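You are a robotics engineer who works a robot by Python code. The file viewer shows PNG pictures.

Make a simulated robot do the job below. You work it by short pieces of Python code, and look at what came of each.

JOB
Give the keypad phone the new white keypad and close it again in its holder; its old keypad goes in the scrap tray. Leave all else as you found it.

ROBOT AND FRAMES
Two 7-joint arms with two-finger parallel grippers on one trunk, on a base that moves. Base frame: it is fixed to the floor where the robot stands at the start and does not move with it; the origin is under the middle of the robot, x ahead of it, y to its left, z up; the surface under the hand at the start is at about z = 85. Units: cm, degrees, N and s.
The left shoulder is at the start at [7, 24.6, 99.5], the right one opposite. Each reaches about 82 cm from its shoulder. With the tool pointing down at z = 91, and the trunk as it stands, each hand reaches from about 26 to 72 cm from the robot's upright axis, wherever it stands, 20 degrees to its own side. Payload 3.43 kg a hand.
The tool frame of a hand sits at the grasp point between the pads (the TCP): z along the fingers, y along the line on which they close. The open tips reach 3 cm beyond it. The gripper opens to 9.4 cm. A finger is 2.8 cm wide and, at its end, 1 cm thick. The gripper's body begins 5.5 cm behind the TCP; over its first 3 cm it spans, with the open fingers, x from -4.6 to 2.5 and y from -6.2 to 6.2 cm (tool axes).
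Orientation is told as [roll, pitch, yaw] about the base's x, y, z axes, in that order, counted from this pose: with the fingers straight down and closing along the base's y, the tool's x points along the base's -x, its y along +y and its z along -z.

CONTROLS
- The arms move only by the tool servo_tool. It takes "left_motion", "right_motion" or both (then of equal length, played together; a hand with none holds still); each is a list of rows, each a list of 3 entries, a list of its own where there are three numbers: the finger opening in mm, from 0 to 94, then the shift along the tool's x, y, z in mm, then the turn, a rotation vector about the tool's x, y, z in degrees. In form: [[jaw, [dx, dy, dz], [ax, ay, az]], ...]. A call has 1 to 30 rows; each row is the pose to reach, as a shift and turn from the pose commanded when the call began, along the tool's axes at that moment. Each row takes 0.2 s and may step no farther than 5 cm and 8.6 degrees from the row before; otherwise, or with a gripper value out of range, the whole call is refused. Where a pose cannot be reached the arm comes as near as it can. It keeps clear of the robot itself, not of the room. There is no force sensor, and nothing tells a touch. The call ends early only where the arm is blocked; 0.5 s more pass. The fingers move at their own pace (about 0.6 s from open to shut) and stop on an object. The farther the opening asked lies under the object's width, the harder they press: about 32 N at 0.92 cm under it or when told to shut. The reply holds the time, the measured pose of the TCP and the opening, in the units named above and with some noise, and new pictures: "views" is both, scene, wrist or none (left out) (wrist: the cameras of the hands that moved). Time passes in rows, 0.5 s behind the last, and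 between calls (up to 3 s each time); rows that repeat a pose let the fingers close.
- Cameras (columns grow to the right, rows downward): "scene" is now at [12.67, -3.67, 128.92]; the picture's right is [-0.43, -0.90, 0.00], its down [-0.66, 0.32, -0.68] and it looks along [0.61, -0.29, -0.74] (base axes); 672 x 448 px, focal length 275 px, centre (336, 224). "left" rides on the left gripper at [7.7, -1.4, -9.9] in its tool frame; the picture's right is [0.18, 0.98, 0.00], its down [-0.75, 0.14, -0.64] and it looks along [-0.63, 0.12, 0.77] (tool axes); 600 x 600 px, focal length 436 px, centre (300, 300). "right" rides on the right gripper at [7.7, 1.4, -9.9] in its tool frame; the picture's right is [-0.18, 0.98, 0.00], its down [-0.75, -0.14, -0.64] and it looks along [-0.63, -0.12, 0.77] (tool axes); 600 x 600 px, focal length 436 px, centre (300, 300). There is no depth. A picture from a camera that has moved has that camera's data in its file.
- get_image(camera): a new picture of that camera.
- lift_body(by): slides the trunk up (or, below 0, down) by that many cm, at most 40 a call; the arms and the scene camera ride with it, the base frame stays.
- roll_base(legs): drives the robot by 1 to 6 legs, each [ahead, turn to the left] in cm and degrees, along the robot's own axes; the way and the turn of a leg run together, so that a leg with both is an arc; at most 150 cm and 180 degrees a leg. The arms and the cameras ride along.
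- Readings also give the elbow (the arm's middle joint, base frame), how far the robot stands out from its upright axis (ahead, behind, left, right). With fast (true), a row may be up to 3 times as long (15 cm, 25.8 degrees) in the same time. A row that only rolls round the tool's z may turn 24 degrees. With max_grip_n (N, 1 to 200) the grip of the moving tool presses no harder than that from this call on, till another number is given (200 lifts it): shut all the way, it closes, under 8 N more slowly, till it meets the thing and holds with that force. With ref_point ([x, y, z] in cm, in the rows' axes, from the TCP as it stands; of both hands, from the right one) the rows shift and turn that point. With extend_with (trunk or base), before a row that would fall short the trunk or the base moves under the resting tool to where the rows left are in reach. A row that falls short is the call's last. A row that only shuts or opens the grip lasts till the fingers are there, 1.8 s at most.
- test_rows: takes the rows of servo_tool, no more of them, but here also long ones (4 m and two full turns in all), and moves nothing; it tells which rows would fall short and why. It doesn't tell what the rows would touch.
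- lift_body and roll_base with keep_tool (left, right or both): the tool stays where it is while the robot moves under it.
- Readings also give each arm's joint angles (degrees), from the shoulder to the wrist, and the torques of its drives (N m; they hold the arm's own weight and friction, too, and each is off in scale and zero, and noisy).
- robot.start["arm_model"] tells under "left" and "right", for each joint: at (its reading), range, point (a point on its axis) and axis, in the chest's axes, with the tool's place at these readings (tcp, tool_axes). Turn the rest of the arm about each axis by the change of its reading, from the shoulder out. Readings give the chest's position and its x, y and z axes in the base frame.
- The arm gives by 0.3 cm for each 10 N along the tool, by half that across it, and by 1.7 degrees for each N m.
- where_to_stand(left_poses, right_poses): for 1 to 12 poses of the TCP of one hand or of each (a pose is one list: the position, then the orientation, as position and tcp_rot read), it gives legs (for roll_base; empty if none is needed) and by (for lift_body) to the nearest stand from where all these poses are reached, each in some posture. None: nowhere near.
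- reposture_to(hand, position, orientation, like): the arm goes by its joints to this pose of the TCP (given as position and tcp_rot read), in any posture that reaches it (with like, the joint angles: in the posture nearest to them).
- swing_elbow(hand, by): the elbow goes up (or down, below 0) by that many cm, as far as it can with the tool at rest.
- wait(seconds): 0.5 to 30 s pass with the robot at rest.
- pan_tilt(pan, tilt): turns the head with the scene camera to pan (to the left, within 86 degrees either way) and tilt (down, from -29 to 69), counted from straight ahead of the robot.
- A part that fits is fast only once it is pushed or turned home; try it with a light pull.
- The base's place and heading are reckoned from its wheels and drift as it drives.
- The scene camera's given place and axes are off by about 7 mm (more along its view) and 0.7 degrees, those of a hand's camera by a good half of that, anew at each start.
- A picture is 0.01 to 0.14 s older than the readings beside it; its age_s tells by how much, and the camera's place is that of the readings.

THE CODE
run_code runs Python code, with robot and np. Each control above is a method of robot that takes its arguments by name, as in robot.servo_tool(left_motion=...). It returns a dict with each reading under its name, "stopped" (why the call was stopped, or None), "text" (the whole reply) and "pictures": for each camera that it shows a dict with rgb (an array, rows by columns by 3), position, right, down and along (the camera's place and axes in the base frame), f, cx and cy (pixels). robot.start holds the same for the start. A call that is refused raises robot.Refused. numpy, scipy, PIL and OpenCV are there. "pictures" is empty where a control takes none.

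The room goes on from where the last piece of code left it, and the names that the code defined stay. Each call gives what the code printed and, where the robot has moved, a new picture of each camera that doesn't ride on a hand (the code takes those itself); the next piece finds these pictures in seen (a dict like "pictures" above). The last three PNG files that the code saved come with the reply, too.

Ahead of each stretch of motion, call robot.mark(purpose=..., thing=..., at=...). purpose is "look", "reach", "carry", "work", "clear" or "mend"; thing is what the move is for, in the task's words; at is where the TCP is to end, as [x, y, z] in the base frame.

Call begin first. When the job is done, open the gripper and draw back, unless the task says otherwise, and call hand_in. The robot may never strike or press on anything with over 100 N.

Request:
begin()

```text
The code runs in /workdir/runs/start0.
t: 0.0
left_position: [42.22, -3.02, 102.58]
left_tcp_rot: [0.0, 0.0, 0.1]
left_opening: 9.42
left_joint angles: [132.5, 11.7, 78.0, 85.5, 94.7, 112.2, -146.7]
left_joint torques: [13.92, 4.0, 6.6, -4.08, 0.13, 0.11, 0.07]
left_elbow: [28.77, 27.63, 118.7]
right_position: [38.76, -44.16, 109.75]
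right_tcp_rot: [0.0, -0.1, 0.0]
right_opening: 9.42
right_joint angles: [169.6, -11.1, -44.8, 93.0, 48.7, -105.8, -11.1]
right_joint torques: [8.88, -3.96, -2.74, -7.19, -0.02, -0.02, -0.01]
right_elbow: [14.4, -21.01, 127.28]
trunk travel left (down, up): [-57.5, 26.5]
robot x, y, heading: [0.15, 0.59, 0.1]
stands out: [48.1, 27.2, 34.3, 50.3]
chest position: [-0.04, 0.01, 99.58]
chest axes: [[1.0, 0.0, -0.0001], [0.0, 1.0, 0.0001], [0.0001, -0.0001, 1.0]]
head pan, tilt: [-25.5, 47.4]
at 0 s; pictures: scene
```

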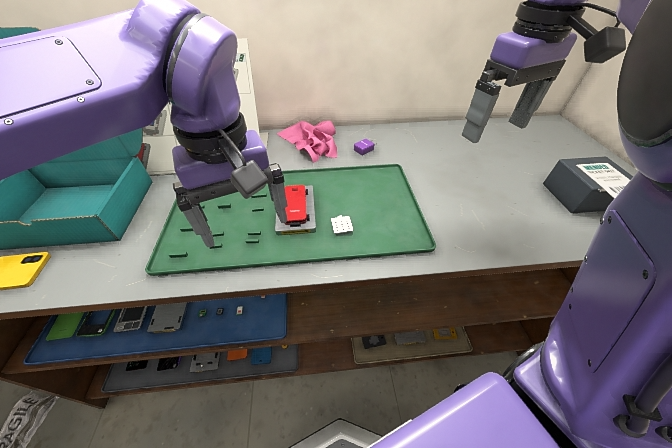

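```python
from PIL import Image
import cv2, os
print(robot.start.keys())
print(robot.start["arm_model"])
def save(p,name,scale=1,crop=None):
    im=Image.fromarray(np.asarray(p['rgb']).astype(np.uint8))
    if crop: im=im.crop(crop)
    if scale!=1: im=im.resize((int(im.width*scale),int(im.height*scale)),Image.LANCZOS)
    im.save(name)
P={}
for c in ['scene','left','right']:
    r=robot.get_image(camera=c)
    p=r['pictures'][c]
    P[c]=p
    print(c,{k:v for k,v in p.items() if k!='rgb'})
save(P['scene'],'s.png',2.5)
save(P['left'],'l.png',1.5)
save(P['right'],'r.png',1.5)
```

```text
dict_keys(['stopped', 'text', 't', 'left_position', 'left_tcp_rot', 'left_opening', 'left_joint angles', 'left_joint torques', 'left_elbow', 'right_position', 'right_tcp_rot', 'right_opening', 'right_joint angles', 'right_joint torques', 'right_elbow', 'trunk travel left (down, up)', 'robot x, y, heading', 'stands out', 'chest position', 'chest axes', 'head pan, tilt', 'pictures', 'arm_model'])
{'left': {'at': [132.49, 11.74, 78.01, 85.51, 94.71, 112.21, -146.67], 'range': [[-66.0, 170.0], [-23.0, 147.0], [-147.0, 147.0], [2.0, 144.0], [-164.0, 164.0], [-164.0, 164.0], [-172.0, 172.0]], 'point': [[6.99, 17.72, 0.01], [6.99, 24.64, 0.01], [13.26, 26.41, 5.75], [28.74, 27.69, 19.1], [34.48, 18.47, 21.41], [42.27, -2.89, 22.17], [42.27, -2.89, 16.67]], 'axis': [[0.0, -1.0, 0.0001], [-0.6755, 0.0001, 0.7373], [-0.7219, -0.2035, -0.6614], [0.6296, 0.2033, -0.7498], [-0.3427, 0.9388, -0.0332], [0.4751, 0.7239, 0.5003], [-0.0002, -0.0001, 1.0]], 'slides': [False, False, False, False, False, False, False], 'tcp': [42.28, -2.88, 3.17], 'tool_axes': [[-1.0, -0.0008, -0.0002], [-0.0008, 1.0, 0.0001], [0.0002, 0.0001, -1.0]]}, 'right': {'at': [169.6, -11.08, -44.82, 93.01, 48.67, -105.83, -11.08],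 'range': [[-66.0, 170.0], [-23.0, 147.0], [-147.0, 147.0], [2.0, 144.0], [-164.0, 164.0], [-164.0, 164.0], [-172.0, 172.0]], 'point': [[6.99, -17.7, 0.01], [6.99, -24.62, 0.01], [8.53, -22.95, 8.39], [14.26, -21.1, 27.97], [22.51, -28.14, 30.35], [38.7, -44.08, 29.32], [38.7, -44.08, 23.82]], 'axis': [[0.0, -1.0, 0.0001], [0.9836, 0.0, -0.1804], [0.177, 0.1924, 0.9652], [0.6687, 0.696, -0.2614], [0.7118, -0.7009, -0.0452], [-0.166, -0.8499, -0.5001], [0.0005, -0.0001, -1.0]], 'slides': [False, False, False, False, False, False, False], 'tcp': [38.71, -44.08, 10.32], 'tool_axes': [[-1.0, -0.0002, -0.0005], [-0.0002, 1.0, -0.0001], [0.0005, -0.0001, -1.0]]}}
scene {'position': array([ 12.67,  -3.67, 128.92]), 'right': array([-0.4311, -0.9023,  0.    ]), 'down': array([-0.6644,  0.3175, -0.6765]), 'along': array([ 0.6104, -0.2916, -0.7364]), 'f': 274.9, 'cx': 336.0, 'cy': 224.0, 'age_s': 0.028}
left {'position': array([ 34.61,  -4.24, 112.67]), 'right': array([-1.847e-01,  9.828e-01,  4.000e-04]), 'down': array([0.7533, 0.1413, 0.6423]), 'along': array([ 0.6312,  0.1189, -0.7664]), 'f': 436.3, 'cx': 300.0, 'cy': 300.0, 'age_s': 0.034}
right {'position': array([ 31.03, -42.78, 119.71]), 'right': array([0.1832, 0.9831, 0.0016]), 'down': array([ 0.7532, -0.1414,  0.6423]), 'along': array([ 0.6317, -0.1164, -0.7664]), 'f': 436.3, 'cx': 300.0, 'cy': 300.0, 'age_s': 0.053}
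at 0 s; pictures: s.png, l.png, r.png
```

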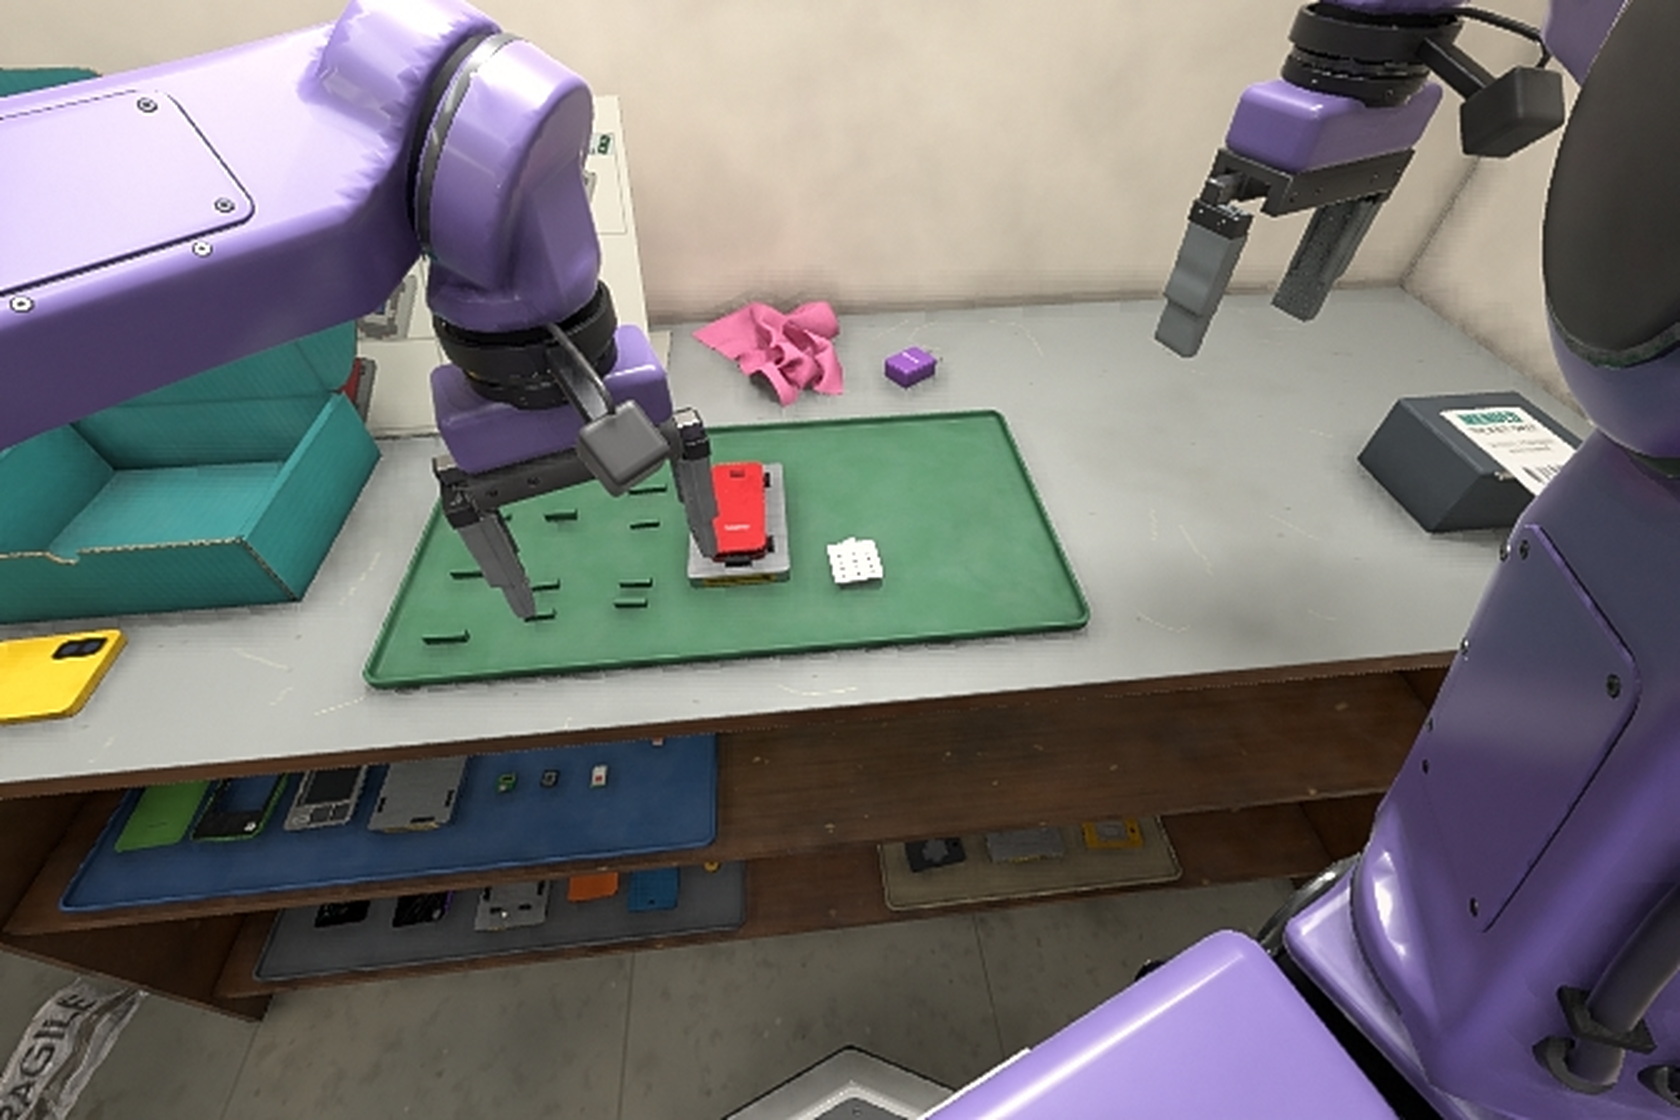

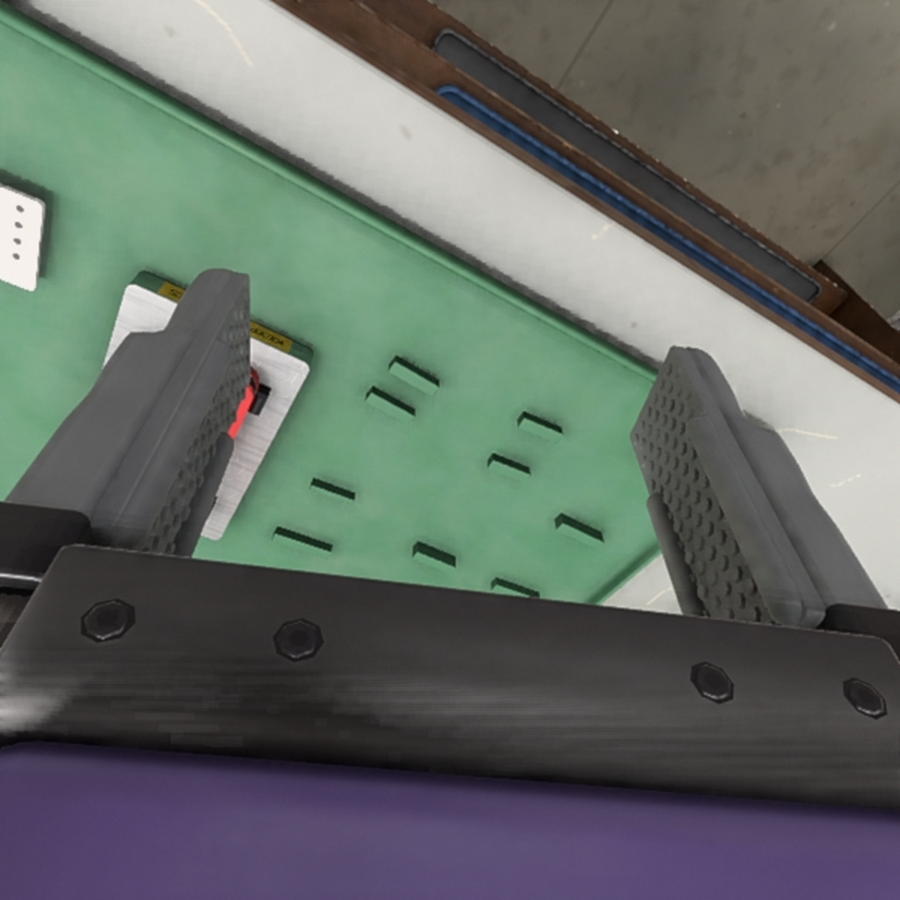

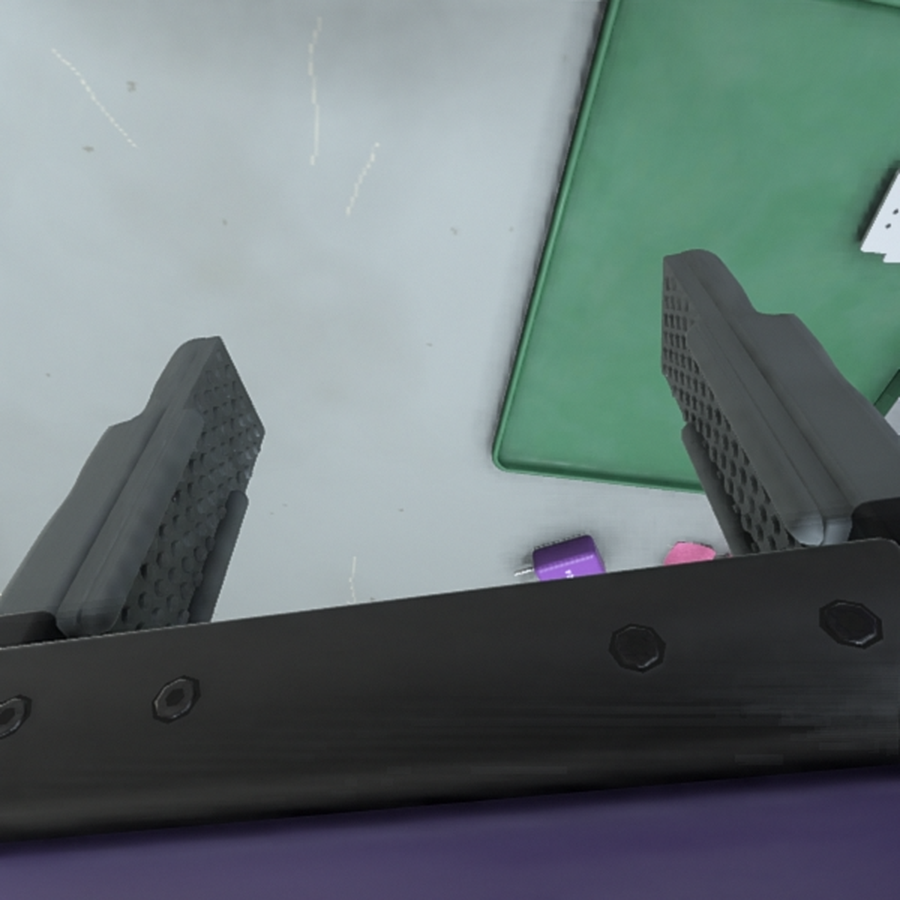

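```python
def avg(c,n=6):
    a=[];
    for i in range(n):
        p=robot.get_image(camera=c)['pictures'][c]; a.append(p['rgb'].astype(float))
    p=dict(p); p['rgb']=np.mean(a,0)
    return p
S0=avg('scene')
save(S0,'a.png',10,(255,165,375,255))
save(S0,'b.png',6,(110,20,290,200))
save(S0,'c.png',6,(0,280,300,410))
```

```text
at 0 s; pictures: a.png, b.png, c.png
```

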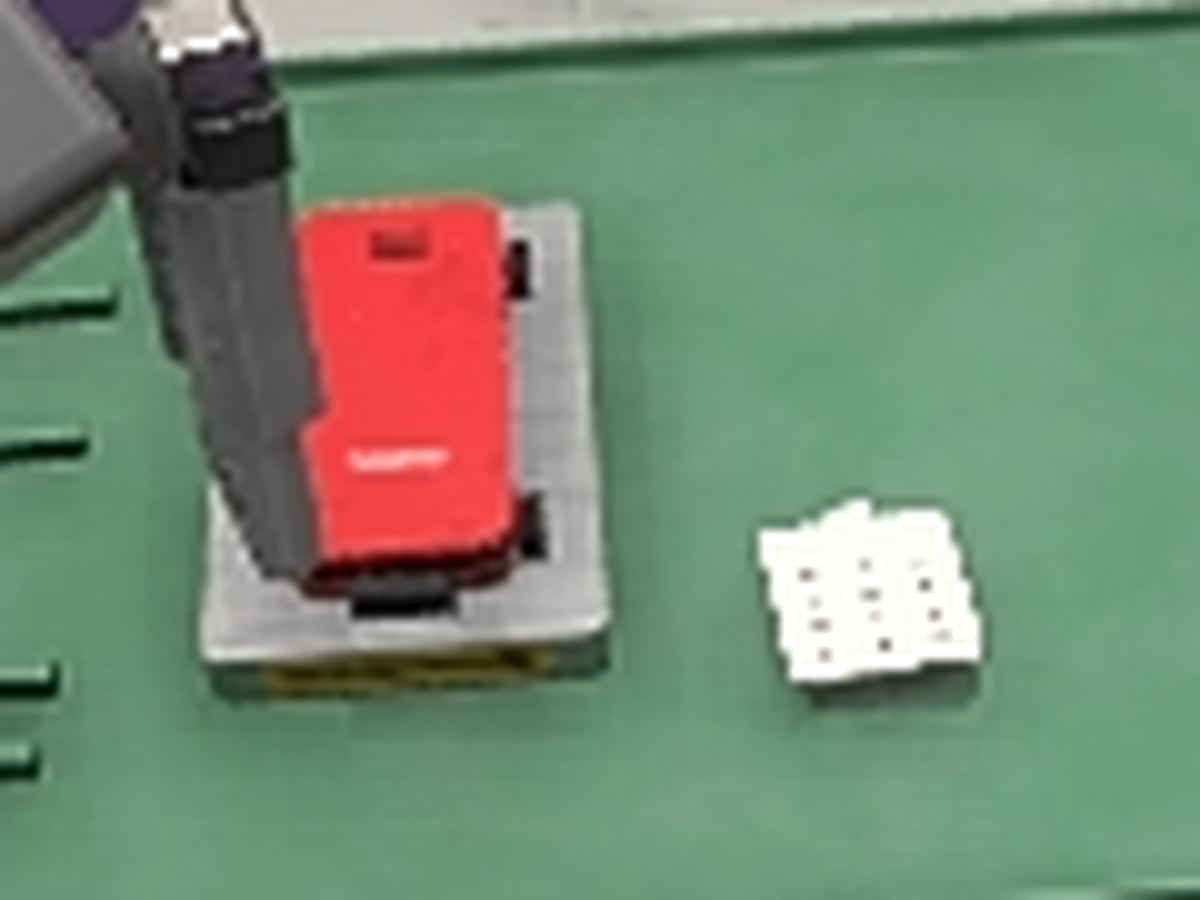

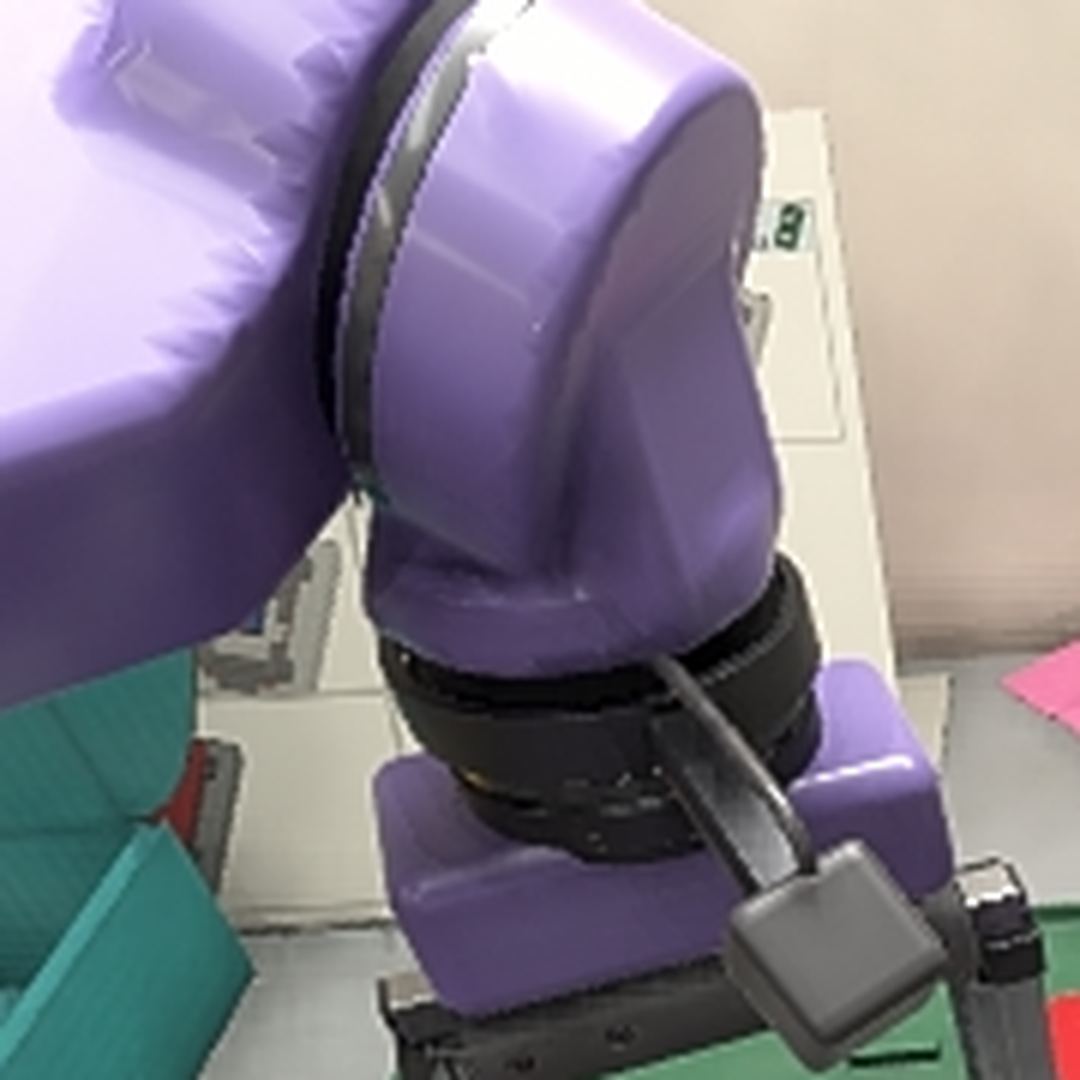

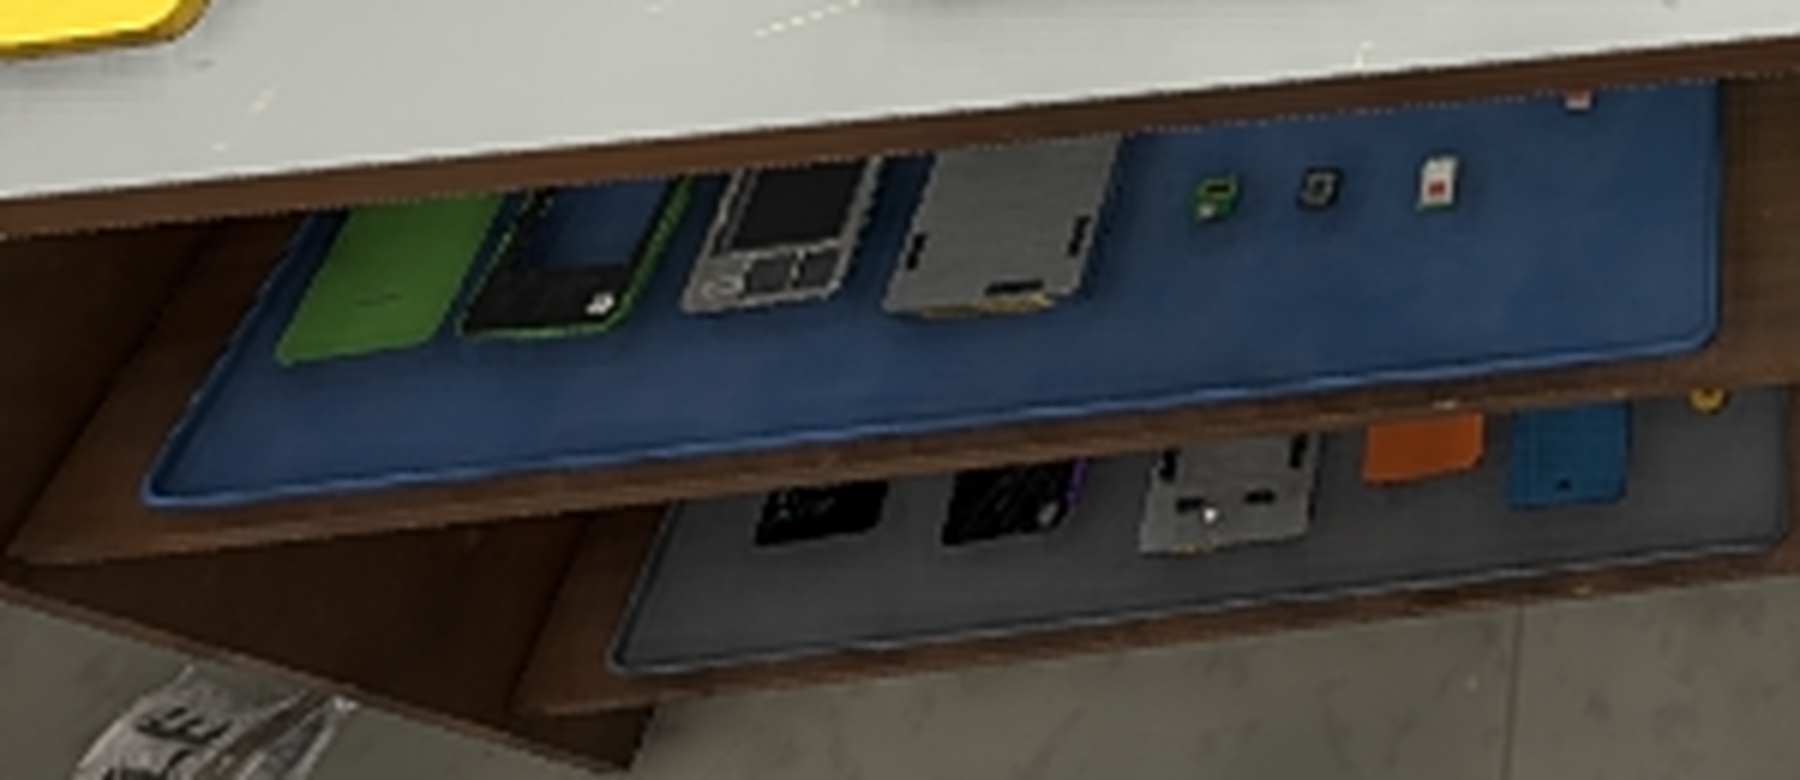

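```python
def ray(p,u,v):
    d=np.array(p['along'])+np.array(p['right'])*(u-p['cx'])/p['f']+np.array(p['down'])*(v-p['cy'])/p['f']
    return np.array(p['position'],float),d/np.linalg.norm(d)
def onz(p,u,v,z):
    o,d=ray(p,u,v); return o+d*(z-o[2])/d[2]
def proj(p,X):
    d=np.array(X,float)-np.array(p['position']); z=d@p['along']
    return np.array([p['cx']+p['f']*(d@p['right'])/z,p['cy']+p['f']*(d@p['down'])/z])
def tri(obs):
    A=np.zeros((3,3));b=np.zeros(3)
    for p,u,v in obs:
        o,d=ray(p,u,v);M=np.eye(3)-np.outer(d,d);A+=M;b+=M@o
    X=np.linalg.solve(A,b)
    return X,[np.round(proj(p,X)-[u,v],1) for p,u,v in obs]
np.set_printoptions(precision=2,suppress=True)
for n,(u,v,z) in dict(matFL=(146,274,85),matFR=(436,250,85),matBR=(400,164,85),holdFL=(275.5,231,86.5),holdFR=(316,228,86.5),holdBR=(313,185.5,86.5),key=(342,224,85.5),cardBL=(147,175,85),cardBR=(268,133,85),box=(120,240,85),box2=(152,182,85),tabF1=(0,311,85),tabF2=(580,261,85),wall1=(270,129,85),wall2=(560,115,85)).items():
    print(n,onz(S0,u,v,z))
L0=P['left']
print(tri([(S0,275.5,231),(L0,308/1.5,365/1.5)]))
print(tri([(S0,316,228),(L0,128/1.5,287/1.5)]))
print(tri([(S0,334,233.5),(L0,46/1.5,204/1.5)]))
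```

```text
matFL [52.91 16.25 85.  ]
matFR [ 34.11 -36.03  85.  ]
matBR [ 61.54 -46.26  85.  ]
holdFL [51.42 -8.45 86.5 ]
holdFR [ 48.6  -16.25  86.5 ]
holdBR [ 61.56 -20.9   86.5 ]
key [ 48.11 -22.02  85.5 ]
cardBL [85.79 15.74 85.  ]
cardBR [ 92.97 -18.54  85.  ]
box [64.22 21.01 85.  ]
box2 [82.08 14.63 85.  ]
tabF1 [55.51 38.46 85.  ]
tabF2 [ 20.01 -59.39  85.  ]
wall1 [ 95.12 -19.81  85.  ]
wall2 [  61.69 -111.81   85.  ]
(array([55.16, -8.6 , 82.31]), [array([-1.3,  0.7]), array([-4.1,  0.1])])
(array([ 52.31, -17.51,  82.06]), [array([-0.2,  0.2]), array([-0.8,  0.4])])
(array([ 48.15, -20.1 ,  83.21]), [array([-0.1,  0.2]), array([-0.8,  0.4])])
at 0 s; pictures: none, as the robot has not moved
```

```python
R0=P['right']
print(tri([(S0,400,164),(R0,497/1.5,467/1.5)]))
print(tri([(S0,364,143),(R0,572/1.5,575/1.5)]))
print(tri([(S0,349.6,216.2),(R0,862/1.5,249/1.5)]))
print(onz(R0,497/1.5,467/1.5,85.3), onz(R0,862/1.5,249/1.5,85.5))
print(onz(L0,308/1.5,365/1.5,86),onz(L0,128/1.5,287/1.5,86),onz(L0,215/1.5,540/1.5,86),onz(L0,46/1.5,204/1.5,85.5),onz(L0,35/1.5,290/1.5,85.5))
for (u,v) in [(414,372),(390,402),(333,489),(303,541),(540,423),(509,463),(434,553),(579,528),(515,587)]:
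    print(onz(L0,u/1.5,v/1.5,85.5))
for (u,v) in [(630,602),(636,583),(645,524),(648,490),(540,615),(545,584),(561,516),(446,637),(465,574)]:
    print('s',onz(S0,u/2.5,v/2.5,85.5))
```

```text
(array([ 60.29, -45.01,  86.39]), [array([-0.4, -0.7]), array([-0.6, -1.9])])
(array([ 71.96, -40.77,  87.17]), [array([-0., -0.]), array([ 0. , -0.2])])
(array([ 48.67, -24.05,  86.59]), [array([-0.3, -0.4]), array([-0.4, -1.1])])
[ 61.53 -45.05  85.3 ] [ 49.36 -23.38  85.5 ]
[52.6  -7.78 86.  ] [ 49.99 -15.75  86.  ] [ 66.11 -12.68  86.  ] [ 47.06 -18.82  85.5 ] [ 51.2  -20.09  85.5 ]
[52.39 -2.69 85.5 ]
[54.41 -3.62 85.5 ]
[61.07 -6.05 85.5 ]
[65.8  -7.54 85.5 ]
[54.31  4.27 85.5 ]
[57.31  3.34 85.5 ]
[65.41  0.54 85.5 ]
[61.58  8.74 85.5 ]
[67.74  6.34 85.5 ]
s [51.83 -3.47 85.5 ]
s [53.64 -4.42 85.5 ]
s [60.21 -6.9  85.5 ]
s [64.61 -8.34 85.5 ]
s [53.61  3.34 85.5 ]
s [56.79  2.43 85.5 ]
s [64.54 -0.26 85.5 ]
s [54.54 10.3  85.5 ]
s [60.83  8.32 85.5 ]
at 0 s; pictures: none, as the robot has not moved
```

```python
from scipy.spatial.transform import Rotation as Rot, Slerp
RD=np.diag([-1.,1,-1])
def rpy(r,p,y): return Rot.from_euler('xyz',[r,p,y],degrees=True).as_matrix()@RD
def torpy(R): return Rot.from_matrix(R@RD).as_euler('xyz',degrees=True)
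def readings(n=8):
    rs=[robot.get_image(camera='scene') for i in range(n)]
    return rs
r=robot.get_image(camera='left'); print(r.keys()); print(r['text'])
```

```text
dict_keys(['stopped', 'text', 'taken', 'pictures'])
taken
at 0 s; pictures: none, as the robot has not moved
```

```python
np.set_printoptions(precision=4,suppress=True)
for i in range(5):
    p=robot.get_image(camera='left')['pictures']['left']; print(p['position'],p['along'],p['right'])
for i in range(3):
    p=robot.get_image(camera='right')['pictures']['right']; print(p['position'],p['along'],p['right'])
for i in range(3):
    p=robot.get_image(camera='scene')['pictures']['scene']; print(p['position'],p['along'],p['right'])
print(robot.start['text'])
help(robot.servo_tool)
print([a for a in dir(robot) if not a.startswith('_')])
```

```text
[ 34.61  -4.24 112.67] [ 0.6312  0.1189 -0.7664] [-0.1847  0.9828  0.0004]
[ 34.61  -4.24 112.67] [ 0.6312  0.1189 -0.7664] [-0.1847  0.9828  0.0004]
[ 34.61  -4.24 112.67] [ 0.6312  0.1189 -0.7664] [-0.1847  0.9828  0.0004]
[ 34.61  -4.24 112.67] [ 0.6312  0.1189 -0.7664] [-0.1847  0.9828  0.0004]
[ 34.61  -4.24 112.67] [ 0.6312  0.1189 -0.7664] [-0.1847  0.9828  0.0004]
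[ 31.03 -42.78 119.71] [ 0.6317 -0.1164 -0.7664] [0.1832 0.9831 0.0016]
[ 31.03 -42.78 119.71] [ 0.6317 -0.1164 -0.7664] [0.1832 0.9831 0.0016]
[ 31.03 -42.78 119.71] [ 0.6317 -0.1164 -0.7664] [0.1832 0.9831 0.0016]
[ 12.67  -3.67 128.92] [ 0.6104 -0.2916 -0.7364] [-0.4311 -0.9023  0.    ]
[ 12.67  -3.67 128.92] [ 0.6104 -0.2916 -0.7364] [-0.4311 -0.9023  0.    ]
[ 12.67  -3.67 128.92] [ 0.6104 -0.2916 -0.7364] [-0.4311 -0.9023  0.    ]
t: 0.0
left_position: [42.22, -3.02, 102.58]
left_tcp_rot: [0.0, 0.0, 0.1]
left_opening: 9.42
left_joint angles: [132.5, 11.7, 78.0, 85.5, 94.7, 112.2, -146.7]
left_joint torques: [13.92, 4.0, 6.6, -4.08, 0.13, 0.11, 0.07]
left_elbow: [28.77, 27.63, 118.7]
right_position: [38.76, -44.16, 109.75]
right_tcp_rot: [0.0, -0.1, 0.0]
right_opening: 9.42
right_joint angles: [169.6, -11.1, -44.8, 93.0, 48.7, -105.8, -11.1]
right_joint torques: [8.88, -3.96, -2.74, -7.19, -0.02, -0.02, -0.01]
right_elbow: [14.4, -21.01, 127.28]
trunk travel left (down, up): [-57.5, 26.5]
robot x, y, heading: [0.15, 0.59, 0.1]
stands out: [48.1, 27.2, 34.3, 50.3]
chest position: [-0.04, 0.01, 99.58]
chest axes: [[1.0, 0.0, -0.0001], [0.0, 1.0, 0.0001], [0.0001, -0.0001, 1.0]]
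head pan, tilt: [-25.5, 47.4]
Help on function call in module __main__:

call(**given)

['Refused', 'start']
at 0 s; pictures: none, as the robot has not moved
```

```python
np.set_printoptions(precision=2,suppress=True)
CMD={'left':[np.array([42.25,-2.92,102.7]),rpy(0,0,0.05),94.],'right':[np.array([38.72,-44.1,109.85]),rpy(0,-0.03,0),94.]}
LOG=[]
def mkrows(hand,poses):
    p0,R0,j0=CMD[hand]
    rows=[]
    for p,R,j in poses:
        rows.append([float(np.clip(j,0,94)),(R0.T@(np.array(p)-p0)*10).tolist(),np.degrees(Rot.from_matrix(R0.T@R).as_rotvec()).tolist()])
    return rows
def plan(hand,wps,v=3.5,w=7.0,n=None,start=None,ease=True,round_=0):
    """wps: list of (p,R,jaw); returns poses, eased over the whole polyline"""
    pts=[start or CMD[hand]]+[[np.array(p,float),R,j] for p,R,j in wps]
    seg=[]
    for a,b in zip(pts[:-1],pts[1:]):
        seg.append(max(np.linalg.norm(b[0]-a[0])/v,np.degrees(Rot.from_matrix(a[1].T@b[1]).magnitude())/w,1e-3))
    cum=np.r_[0,np.cumsum(seg)]; T=cum[-1]
    def at(s):
        s=min(max(s,0),T)
        i=min(np.searchsorted(cum,s,side='right')-1,len(seg)-1); f=(s-cum[i])/seg[i]
        a,b=pts[i],pts[i+1]
        R=a[1]@Rot.from_rotvec(Rot.from_matrix(a[1].T@b[1]).as_rotvec()*f).as_matrix()
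        return [a[0]+(b[0]-a[0])*f,R,a[2]+(b[2]-a[2])*f]
    if n is None: n=int(np.ceil(T+(1.5 if ease else 0)))
    n=max(n,1)
    if ease and n>=3:
        wt=np.ones(n); wt[0]=wt[-1]=0.4
        if n>=6: wt[1]=wt[-2]=0.85
    else: wt=np.ones(n)
    ss=np.cumsum(wt)/wt.sum()*T
    out=[]
    for s in ss:
        q=at(s)
        if round_>0:
            h=min(round_,s,T-s)
            q[0]=np.mean([at(s+d)[0] for d in np.linspace(-h,h,7)],0)
        out.append(q)
    return out
def show(r,hands=('left',)):
    print('t',r['t'],'stopped',r['stopped'])
    for h in hands:
        print(h,r[h+'_position'],r[h+'_tcp_rot'],'open',r[h+'_opening'],'cmd',CMD[h][0],torpy(CMD[h][1]),CMD[h][2])
        print('  q',r[h+'_joint angles'],'tq',r[h+'_joint torques'],'elb',r[h+'_elbow'])
def run(hand,poses,**kw):
    rows=mkrows(hand,poses)
    r=robot.servo_tool(**{hand+'_motion':rows},**kw)
    CMD[hand]=[np.array(poses[-1][0],float),poses[-1][1],poses[-1][2]]
    LOG.append(r); show(r,(hand,))
    extra=[l for l in r['text'].split('\n') if not any(l.startswith(k) for k in ['t:','left_','right_','trunk','robot x','stands','chest','head'])]
    if extra: print(extra)
    return r
def test(hand,poses):
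    r=robot.test_rows(**{hand+'_motion':mkrows(hand,poses)}); print(r['text']); return r
YAW=-19.8
def TF(yaw=None):
    a=np.radians(YAW if yaw is None else yaw); return np.array([[np.cos(a),-np.sin(a),0],[np.sin(a),np.cos(a),0],[0,0,1]])
def T2B(f,l,z): return TF()@np.array([f,l,z])
def B2T(X): return TF().T@np.array(X)
# camera in tool
CAM={}
for h,p in (('left',L0),('right',R0)):
    Rt=np.array(robot.start['arm_model'][h]['tool_axes']).T
    Rc=np.array([p['right'],p['down'],p['along']]).T
    CAM[h]=(np.array([7.7,-1.4 if h=='left' else 1.4,-9.9]),Rt.T@Rc)
    print(CAM[h])
def campose(h,p,R):
    Rc=R@CAM[h][1]
    return dict(position=p+R@CAM[h][0],right=Rc[:,0],down=Rc[:,1],along=Rc[:,2],f=436.3,cx=300,cy=300)
def toolpose(h,pic):
    Rc=np.array([pic['right'],pic['down'],pic['along']]).T
    R=Rc@CAM[h][1].T
    return np.array(pic['position'])-R@CAM[h][0],R
# card corners guess
for z in (100,105,110,115): print(z,B2T(onz(S0,247.5,38.5,z)))
print(B2T(onz(S0,260,140,87)),B2T(onz(S0,268,133,85)),B2T(onz(S0,147,175,85)))
print('lid',[B2T(onz(S0,40,29,z)) for z in (105,110,115)])
```

```text
(array([ 7.7, -1.4, -9.9]), array([[ 0.18, -0.75, -0.63],
       [ 0.98,  0.14,  0.12],
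       [-0.  , -0.64,  0.77]]))
(array([ 7.7,  1.4, -9.9]), array([[-0.18, -0.75, -0.63],
       [ 0.98, -0.14, -0.12],
       [-0.  , -0.64,  0.77]]))
100 [137.12  21.81 100.  ]
105 [115.69  18.19 105.  ]
110 [ 94.26  14.56 110.  ]
115 [ 72.83  10.93 115.  ]
[86.34 15.48 87.  ] [93.76 14.05 85.  ] [75.38 43.87 85.  ]
lid [array([134.43,  89.56, 105.  ]), array([109.08,  71.02, 110.  ]), array([ 83.73,  52.47, 115.  ])]
at 0 s; pictures: none, as the robot has not moved
```

```python
pt=T2B(64,25,108); Rt=rpy(0,-36,YAW)
cp=campose('left',pt,Rt)
for X in [(92,14.3,110.5),(92,46,110.5),(76,14.3,85),(76,46,85),(84,30,98)]: print(proj(cp,T2B(*X)))
poses=plan('left',[(pt,Rt,94)])
print(len(poses),pt)
test('left',poses)
```

```text
[126.09 381.65]
[470.32 421.29]
[149.52 -23.47]
[587.02  74.17]
[337.11 242.1 ]
10 [ 68.68   1.84 108.  ]
left hand would fall short: row 8, 9, 10 (row 8: joint 7 at its end (1 is at the shoulder); short by 1.9 cm and 3.0 degrees; another posture of the arm reaches the last pose; with extend_with the robot looks for a place from which the rows are in reach)
at 0 s; pictures: scene
```

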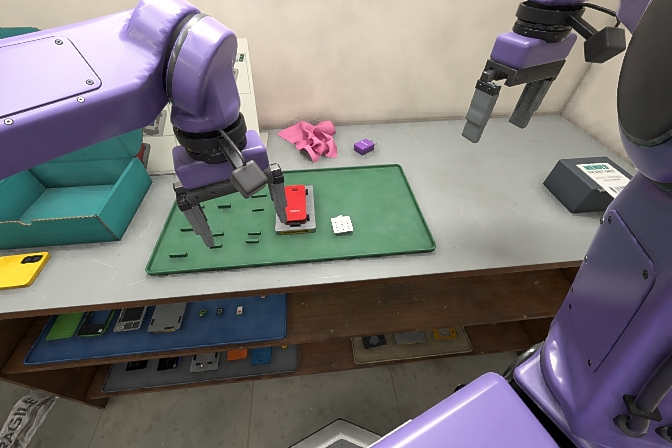

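```python
from scipy.optimize import least_squares
AM=robot.start['arm_model']
CH=np.array([-0.04,0.01,99.58])
def fk(h,q,ch=None,full=False):
    m=AM[h]; R=np.eye(3); t=np.zeros(3); pts=[]; axs=[]
    for i in range(7):
        a=np.array(m['axis'][i]); a=a/np.linalg.norm(a); p=np.array(m['point'][i])
        pts.append(R@p+t); axs.append(R@a)
        Ri=Rot.from_rotvec(a*np.radians(q[i]-m['at'][i])).as_matrix()
        t=t+R@(p-Ri@p); R=R@Ri
    c=CH if ch is None else ch
    P_=R@np.array(m['tcp'])+t+c; RR=R@np.array(m['tool_axes']).T
    if full: return P_,RR,np.array(pts)+c,np.array(axs)
    return P_,RR
def ik(h,p,R,q0,ch=None,wq=0.002):
    lo,hi=np.array(AM[h]['range']).T
    def f(q):
        P_,RR=fk(h,q,ch)
        return np.r_[P_-p,np.degrees(Rot.from_matrix(RR@R.T).as_rotvec())*0.3,wq*(q-q0)]
    s=least_squares(f,np.clip(q0,lo+1.01,hi-1.01),bounds=(lo+1,hi-1))
    return s.x,np.linalg.norm(s.fun[:6])
rng=np.random.default_rng(0)
def sols(h,p,R,n=25):
    lo,hi=np.array(AM[h]['range']).T; out=[]
    for i in range(n):
        q,e=ik(h,p,R,rng.uniform(lo,hi),wq=1e-4)
        if e<0.05: out.append(q)
    return out
qL=np.array(AM['left']['at']); qR=np.array(AM['right']['at'])
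ph=T2B(56,7,89)
print(B2T([51.42,-8.45,86.5]),B2T([48.6,-16.25,86.5]),B2T([61.56,-20.9,86.5]),B2T([48.11,-22.02,85.5]))
ph=T2B(58,5.3,90)
for h,q0 in (('left',qL),('right',qR)):
    for y in (-19.8,70.2,-109.8,160.2):
        q,e=ik(h,ph,rpy(0,0,y),q0); print(h,y,q,round(e,2),fk(h,q,full=True)[2][3])
q,e=ik('left',pt,Rt,qL);print(q,e)
q,e=ik('right',pt,Rt,qR);print(q,e)
for q in sols('left',ph,rpy(0,0,YAW)): print(q,fk('left',q,full=True)[2][3])
```

```text
[51.24  9.47 86.5 ] [51.23  1.17 86.5 ] [65.    1.19 86.5 ] [52.72 -4.42 85.5 ]
left -19.8 [ 110.57  -17.97   69.59   41.42   90.04   98.64 -171.  ] 2.56 [ 32.29  13.08 108.  ]
left 70.2 [101.01 -22.    89.68  29.33  60.83 114.37 -95.79] 1.35 [ 32.21  11.06 104.49]
left -109.8 [ 143.39  -15.64   39.95   95.01   90.     16.35 -171.  ] 14.42 [ 25.09  15.01 120.2 ]
left 160.2 [100.98 -22.    89.75  29.31  60.71 114.42  -5.84] 1.34 [ 32.21  11.06 104.48]
right -19.8 [145.39 -22.    -6.76  81.34  46.15 -77.97  38.6 ] 0.0 [ 24.69 -14.08 120.12]
right 70.2 [145.38 -22.    -6.77  81.32  46.15 -77.98 -51.39] 0.0 [ 24.69 -14.08 120.12]
right -109.8 [145.39 -22.    -6.76  81.33  46.16 -77.97 128.6 ] 0.0 [ 24.69 -14.08 120.12]
right 160.2 [ 144.69   -4.74   11.22   81.3    17.87  -74.53 -126.15] 0.0 [ 25.97 -21.63 121.42]
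[ 126.41    8.54   67.34   56.25   89.99   73.22 -171.  ] 1.499559595869087
[ 118.67  -22.     61.33   13.12  -43.98 -100.22   82.47] 0.9379395417198241
at 0 s; pictures: none, as the robot has not moved
```

```python
for (f,l,z,pi,y) in [(62,25,108,-36,-10),(62,28,108,-36,-15),(60,26,108,-40,-12),(62,22,108,-36,-5),(62,30,110,-36,-20),(58,28,108,-40,-20)]:
    pt=T2B(f,l,z); Rt=rpy(0,pi,y); cp=campose('left',pt,Rt)
    print((f,l,z,pi,y),[proj(cp,T2B(*X)).round() for X in [(92,14.3,110.5),(92,46,110.5),(76,14.3,85),(76,46,85)]])
    test('left',plan('left',[(pt,Rt,94)]))
```

```text
(62, 25, 108, -36, -10) [array([ 65., 375.]), array([396., 414.]), array([114., -32.]), array([509., 114.])]
every row is in reach
(62, 28, 108, -36, -15) [array([ 63., 375.]), array([401., 414.]), array([ 88., -26.]), array([506.,  95.])]
left hand would fall short: row 9, 10 (row 9: joint 7 at its end (1 is at the shoulder); short by 0.6 cm and 1.0 degrees; another posture of the arm reaches the last pose; with extend_with the robot looks for a place from which the rows are in reach)
(60, 26, 108, -40, -12) [array([ 77., 353.]), array([392., 391.]), array([107., -36.]), array([505.,  96.])]
every row is in reach
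(62, 22, 108, -36, -5) [array([ 69., 375.]), array([389., 414.]), array([143., -31.]), array([507., 133.])]
every row is in reach
(62, 30, 110, -36, -20) [array([ 80., 354.]), array([414., 394.]), array([ 88., -34.]), array([509.,  58.])]
left hand would fall short: row 7, 8, 9, 10 (row 7: joint 7 at its end (1 is at the shoulder); short by 1.1 cm and 1.0 degrees; another posture of the arm reaches the last pose; with extend_with the robot looks for a place from which the rows are in reach)
(58, 28, 108, -40, -20) [array([116., 358.]), array([417., 394.]), array([123.,  10.]), array([514.,  93.])]
every row is in reach
at 0 s; pictures: scene
```

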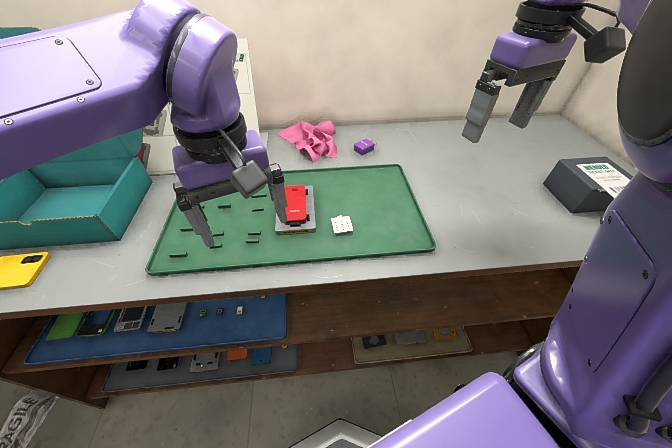

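```python
robot.mark(purpose='look',thing='service card of the keypad phone',at=T2B(60,26,108).round(1).tolist())
pt=T2B(60,26,108); Rt=rpy(0,-41,-14)
poses=plan('left',[(pt,Rt,94)])
test('left',poses)
r=run('left',poses)
L1=avg('left'); S1=avg('scene')
def saver(p,name,scale=1,crop=None):
    im=Image.fromarray(np.asarray(p['rgb']).astype(np.uint8))
    if crop: im=im.crop(crop)
    im=im.resize((int(im.width*scale),int(im.height*scale)),Image.LANCZOS).rotate(180); im.save(name)
saver(L1,'l.png',2.6,(0,0,600,450)); save(S1,'s.png',2.5)
```

```text
every row is in reach
t 2.5 stopped None
left [65.25, 4.06, 107.68] [-0.2, -40.9, -14.0] open 9.42 cmd [ 65.26   4.14 108.  ] [ -0. -41. -14.] 94.0
  q [125.9, 18.3, 74.8, 71.1, 75.8, 77.6, -161.7] tq [16.9, 1.86, 7.35, -3.71, -0.18, -0.52, 0.05] elb [30.47, 31.08, 115.29]
["left joints allow a turn about the tool's z of: [10.0, -360.0]"]
at 2 s; pictures: scene, l.png, s.png
```

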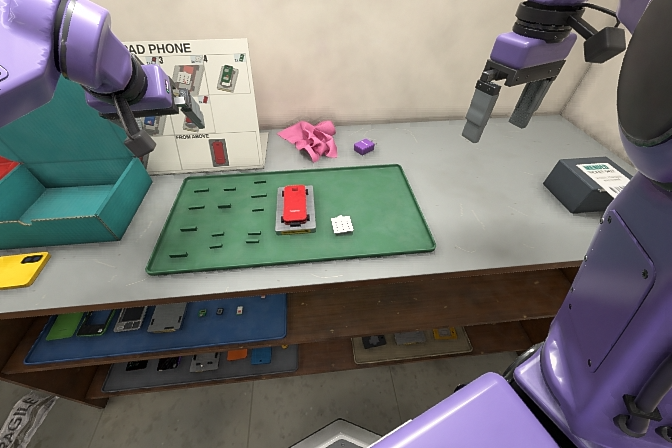

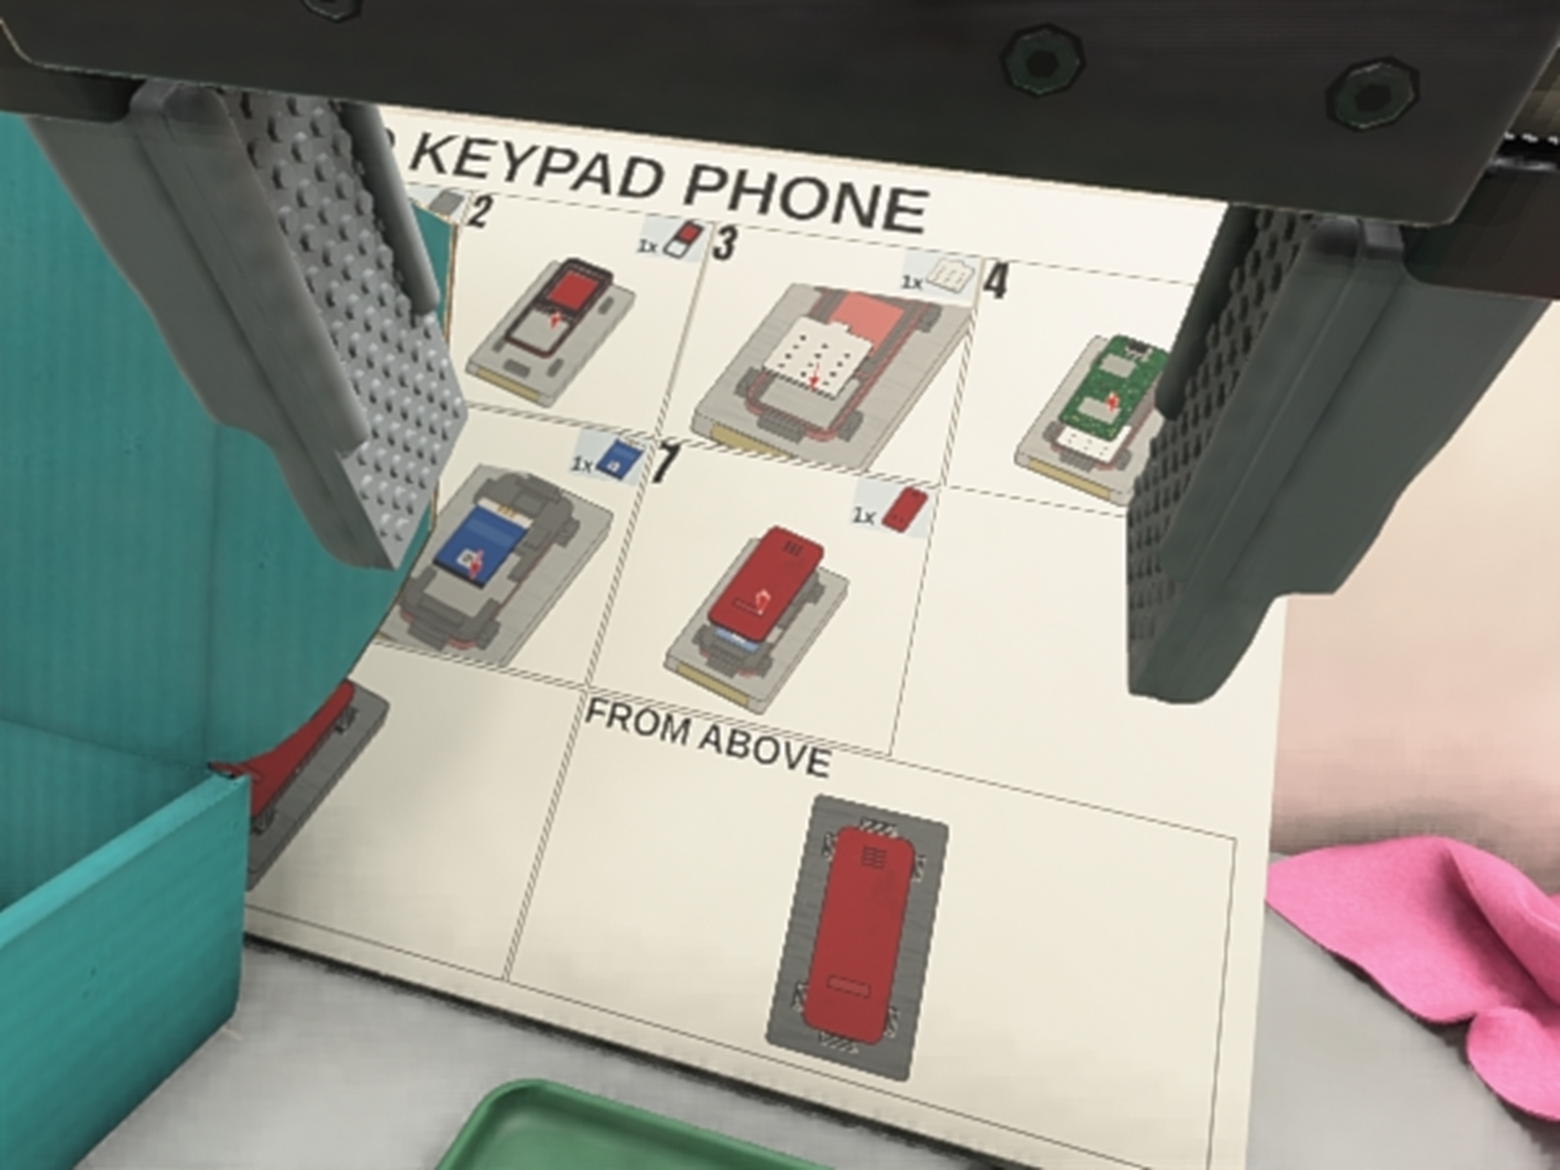

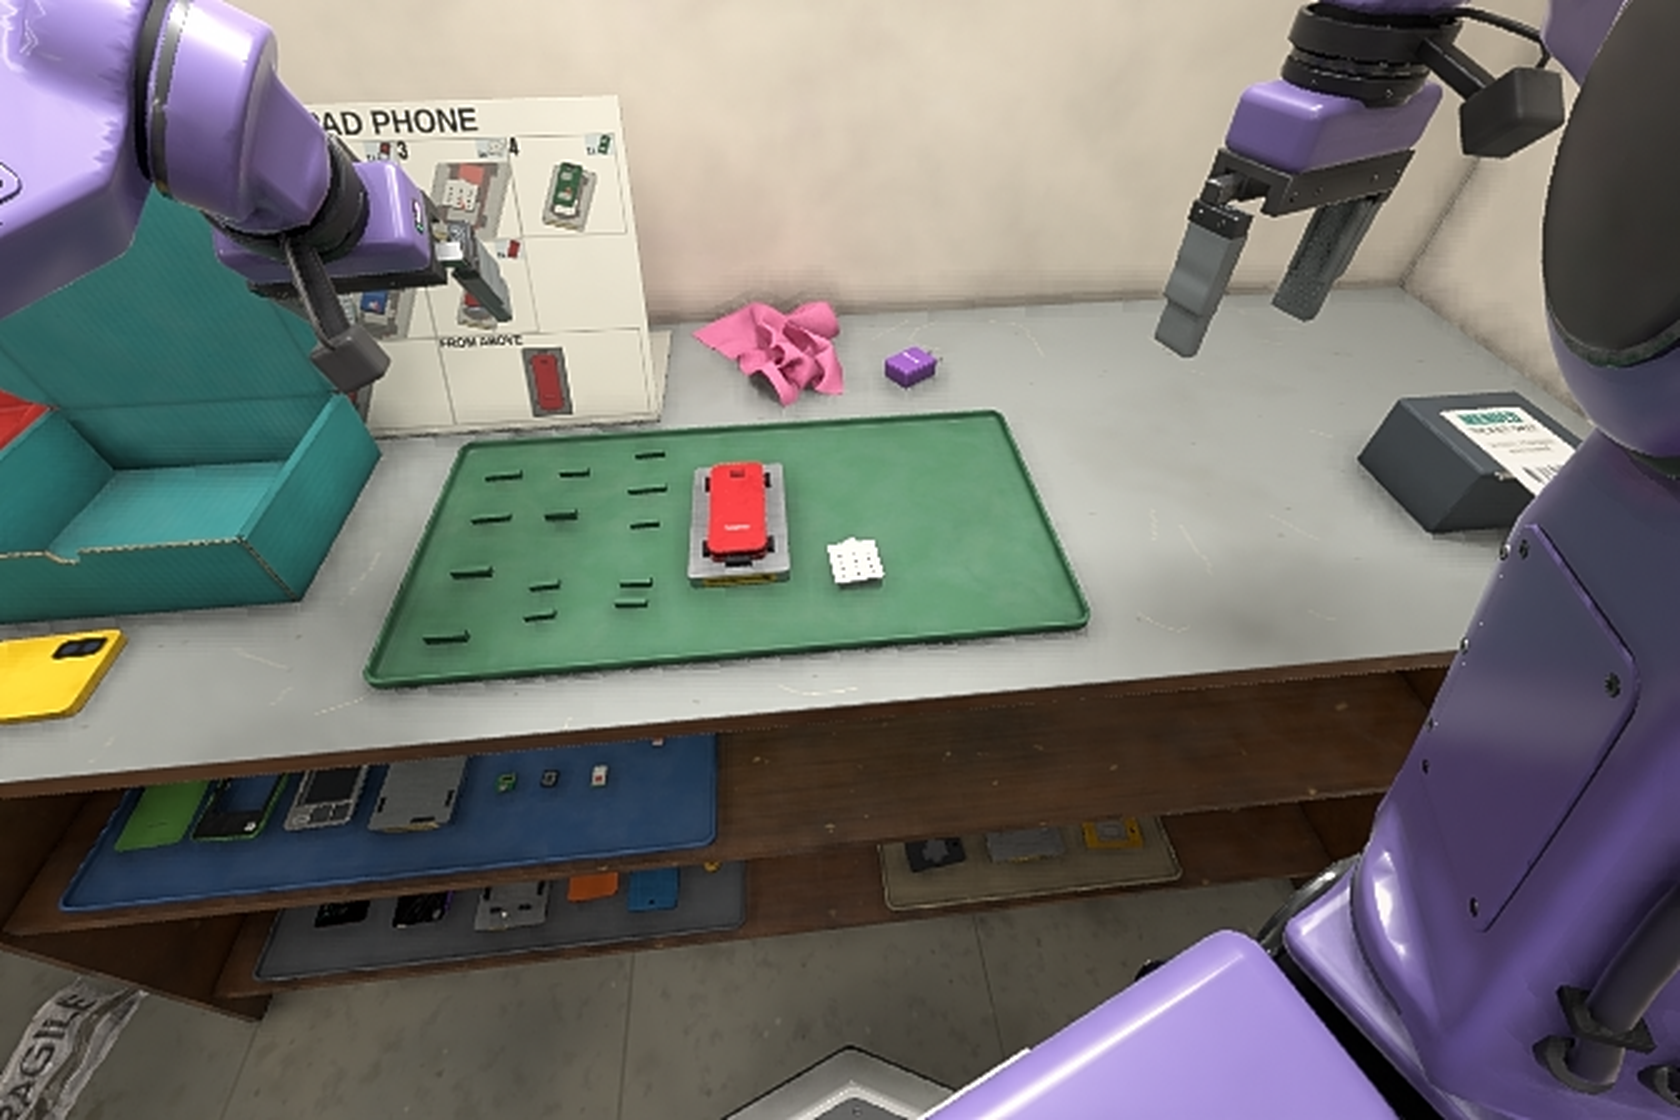

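```python
L1=avg('left',12)
def cropr(p,name,box,s):
    # box in rotated 2.6x coords of the 600x450 crop
    x0,y0,x1,y1=box
    saver(p,name,s,(int(600-x1/2.6),int(450-y1/2.6),int(600-x0/2.6),int(450-y0/2.6)))
cropr(L1,'a.png',(440,180,1000,500),7)
cropr(L1,'b.png',(360,420,950,740),7)
cropr(L1,'c.png',(940,280,1240,540),9)
```

```text
at 2 s; pictures: a.png, b.png, c.png
```

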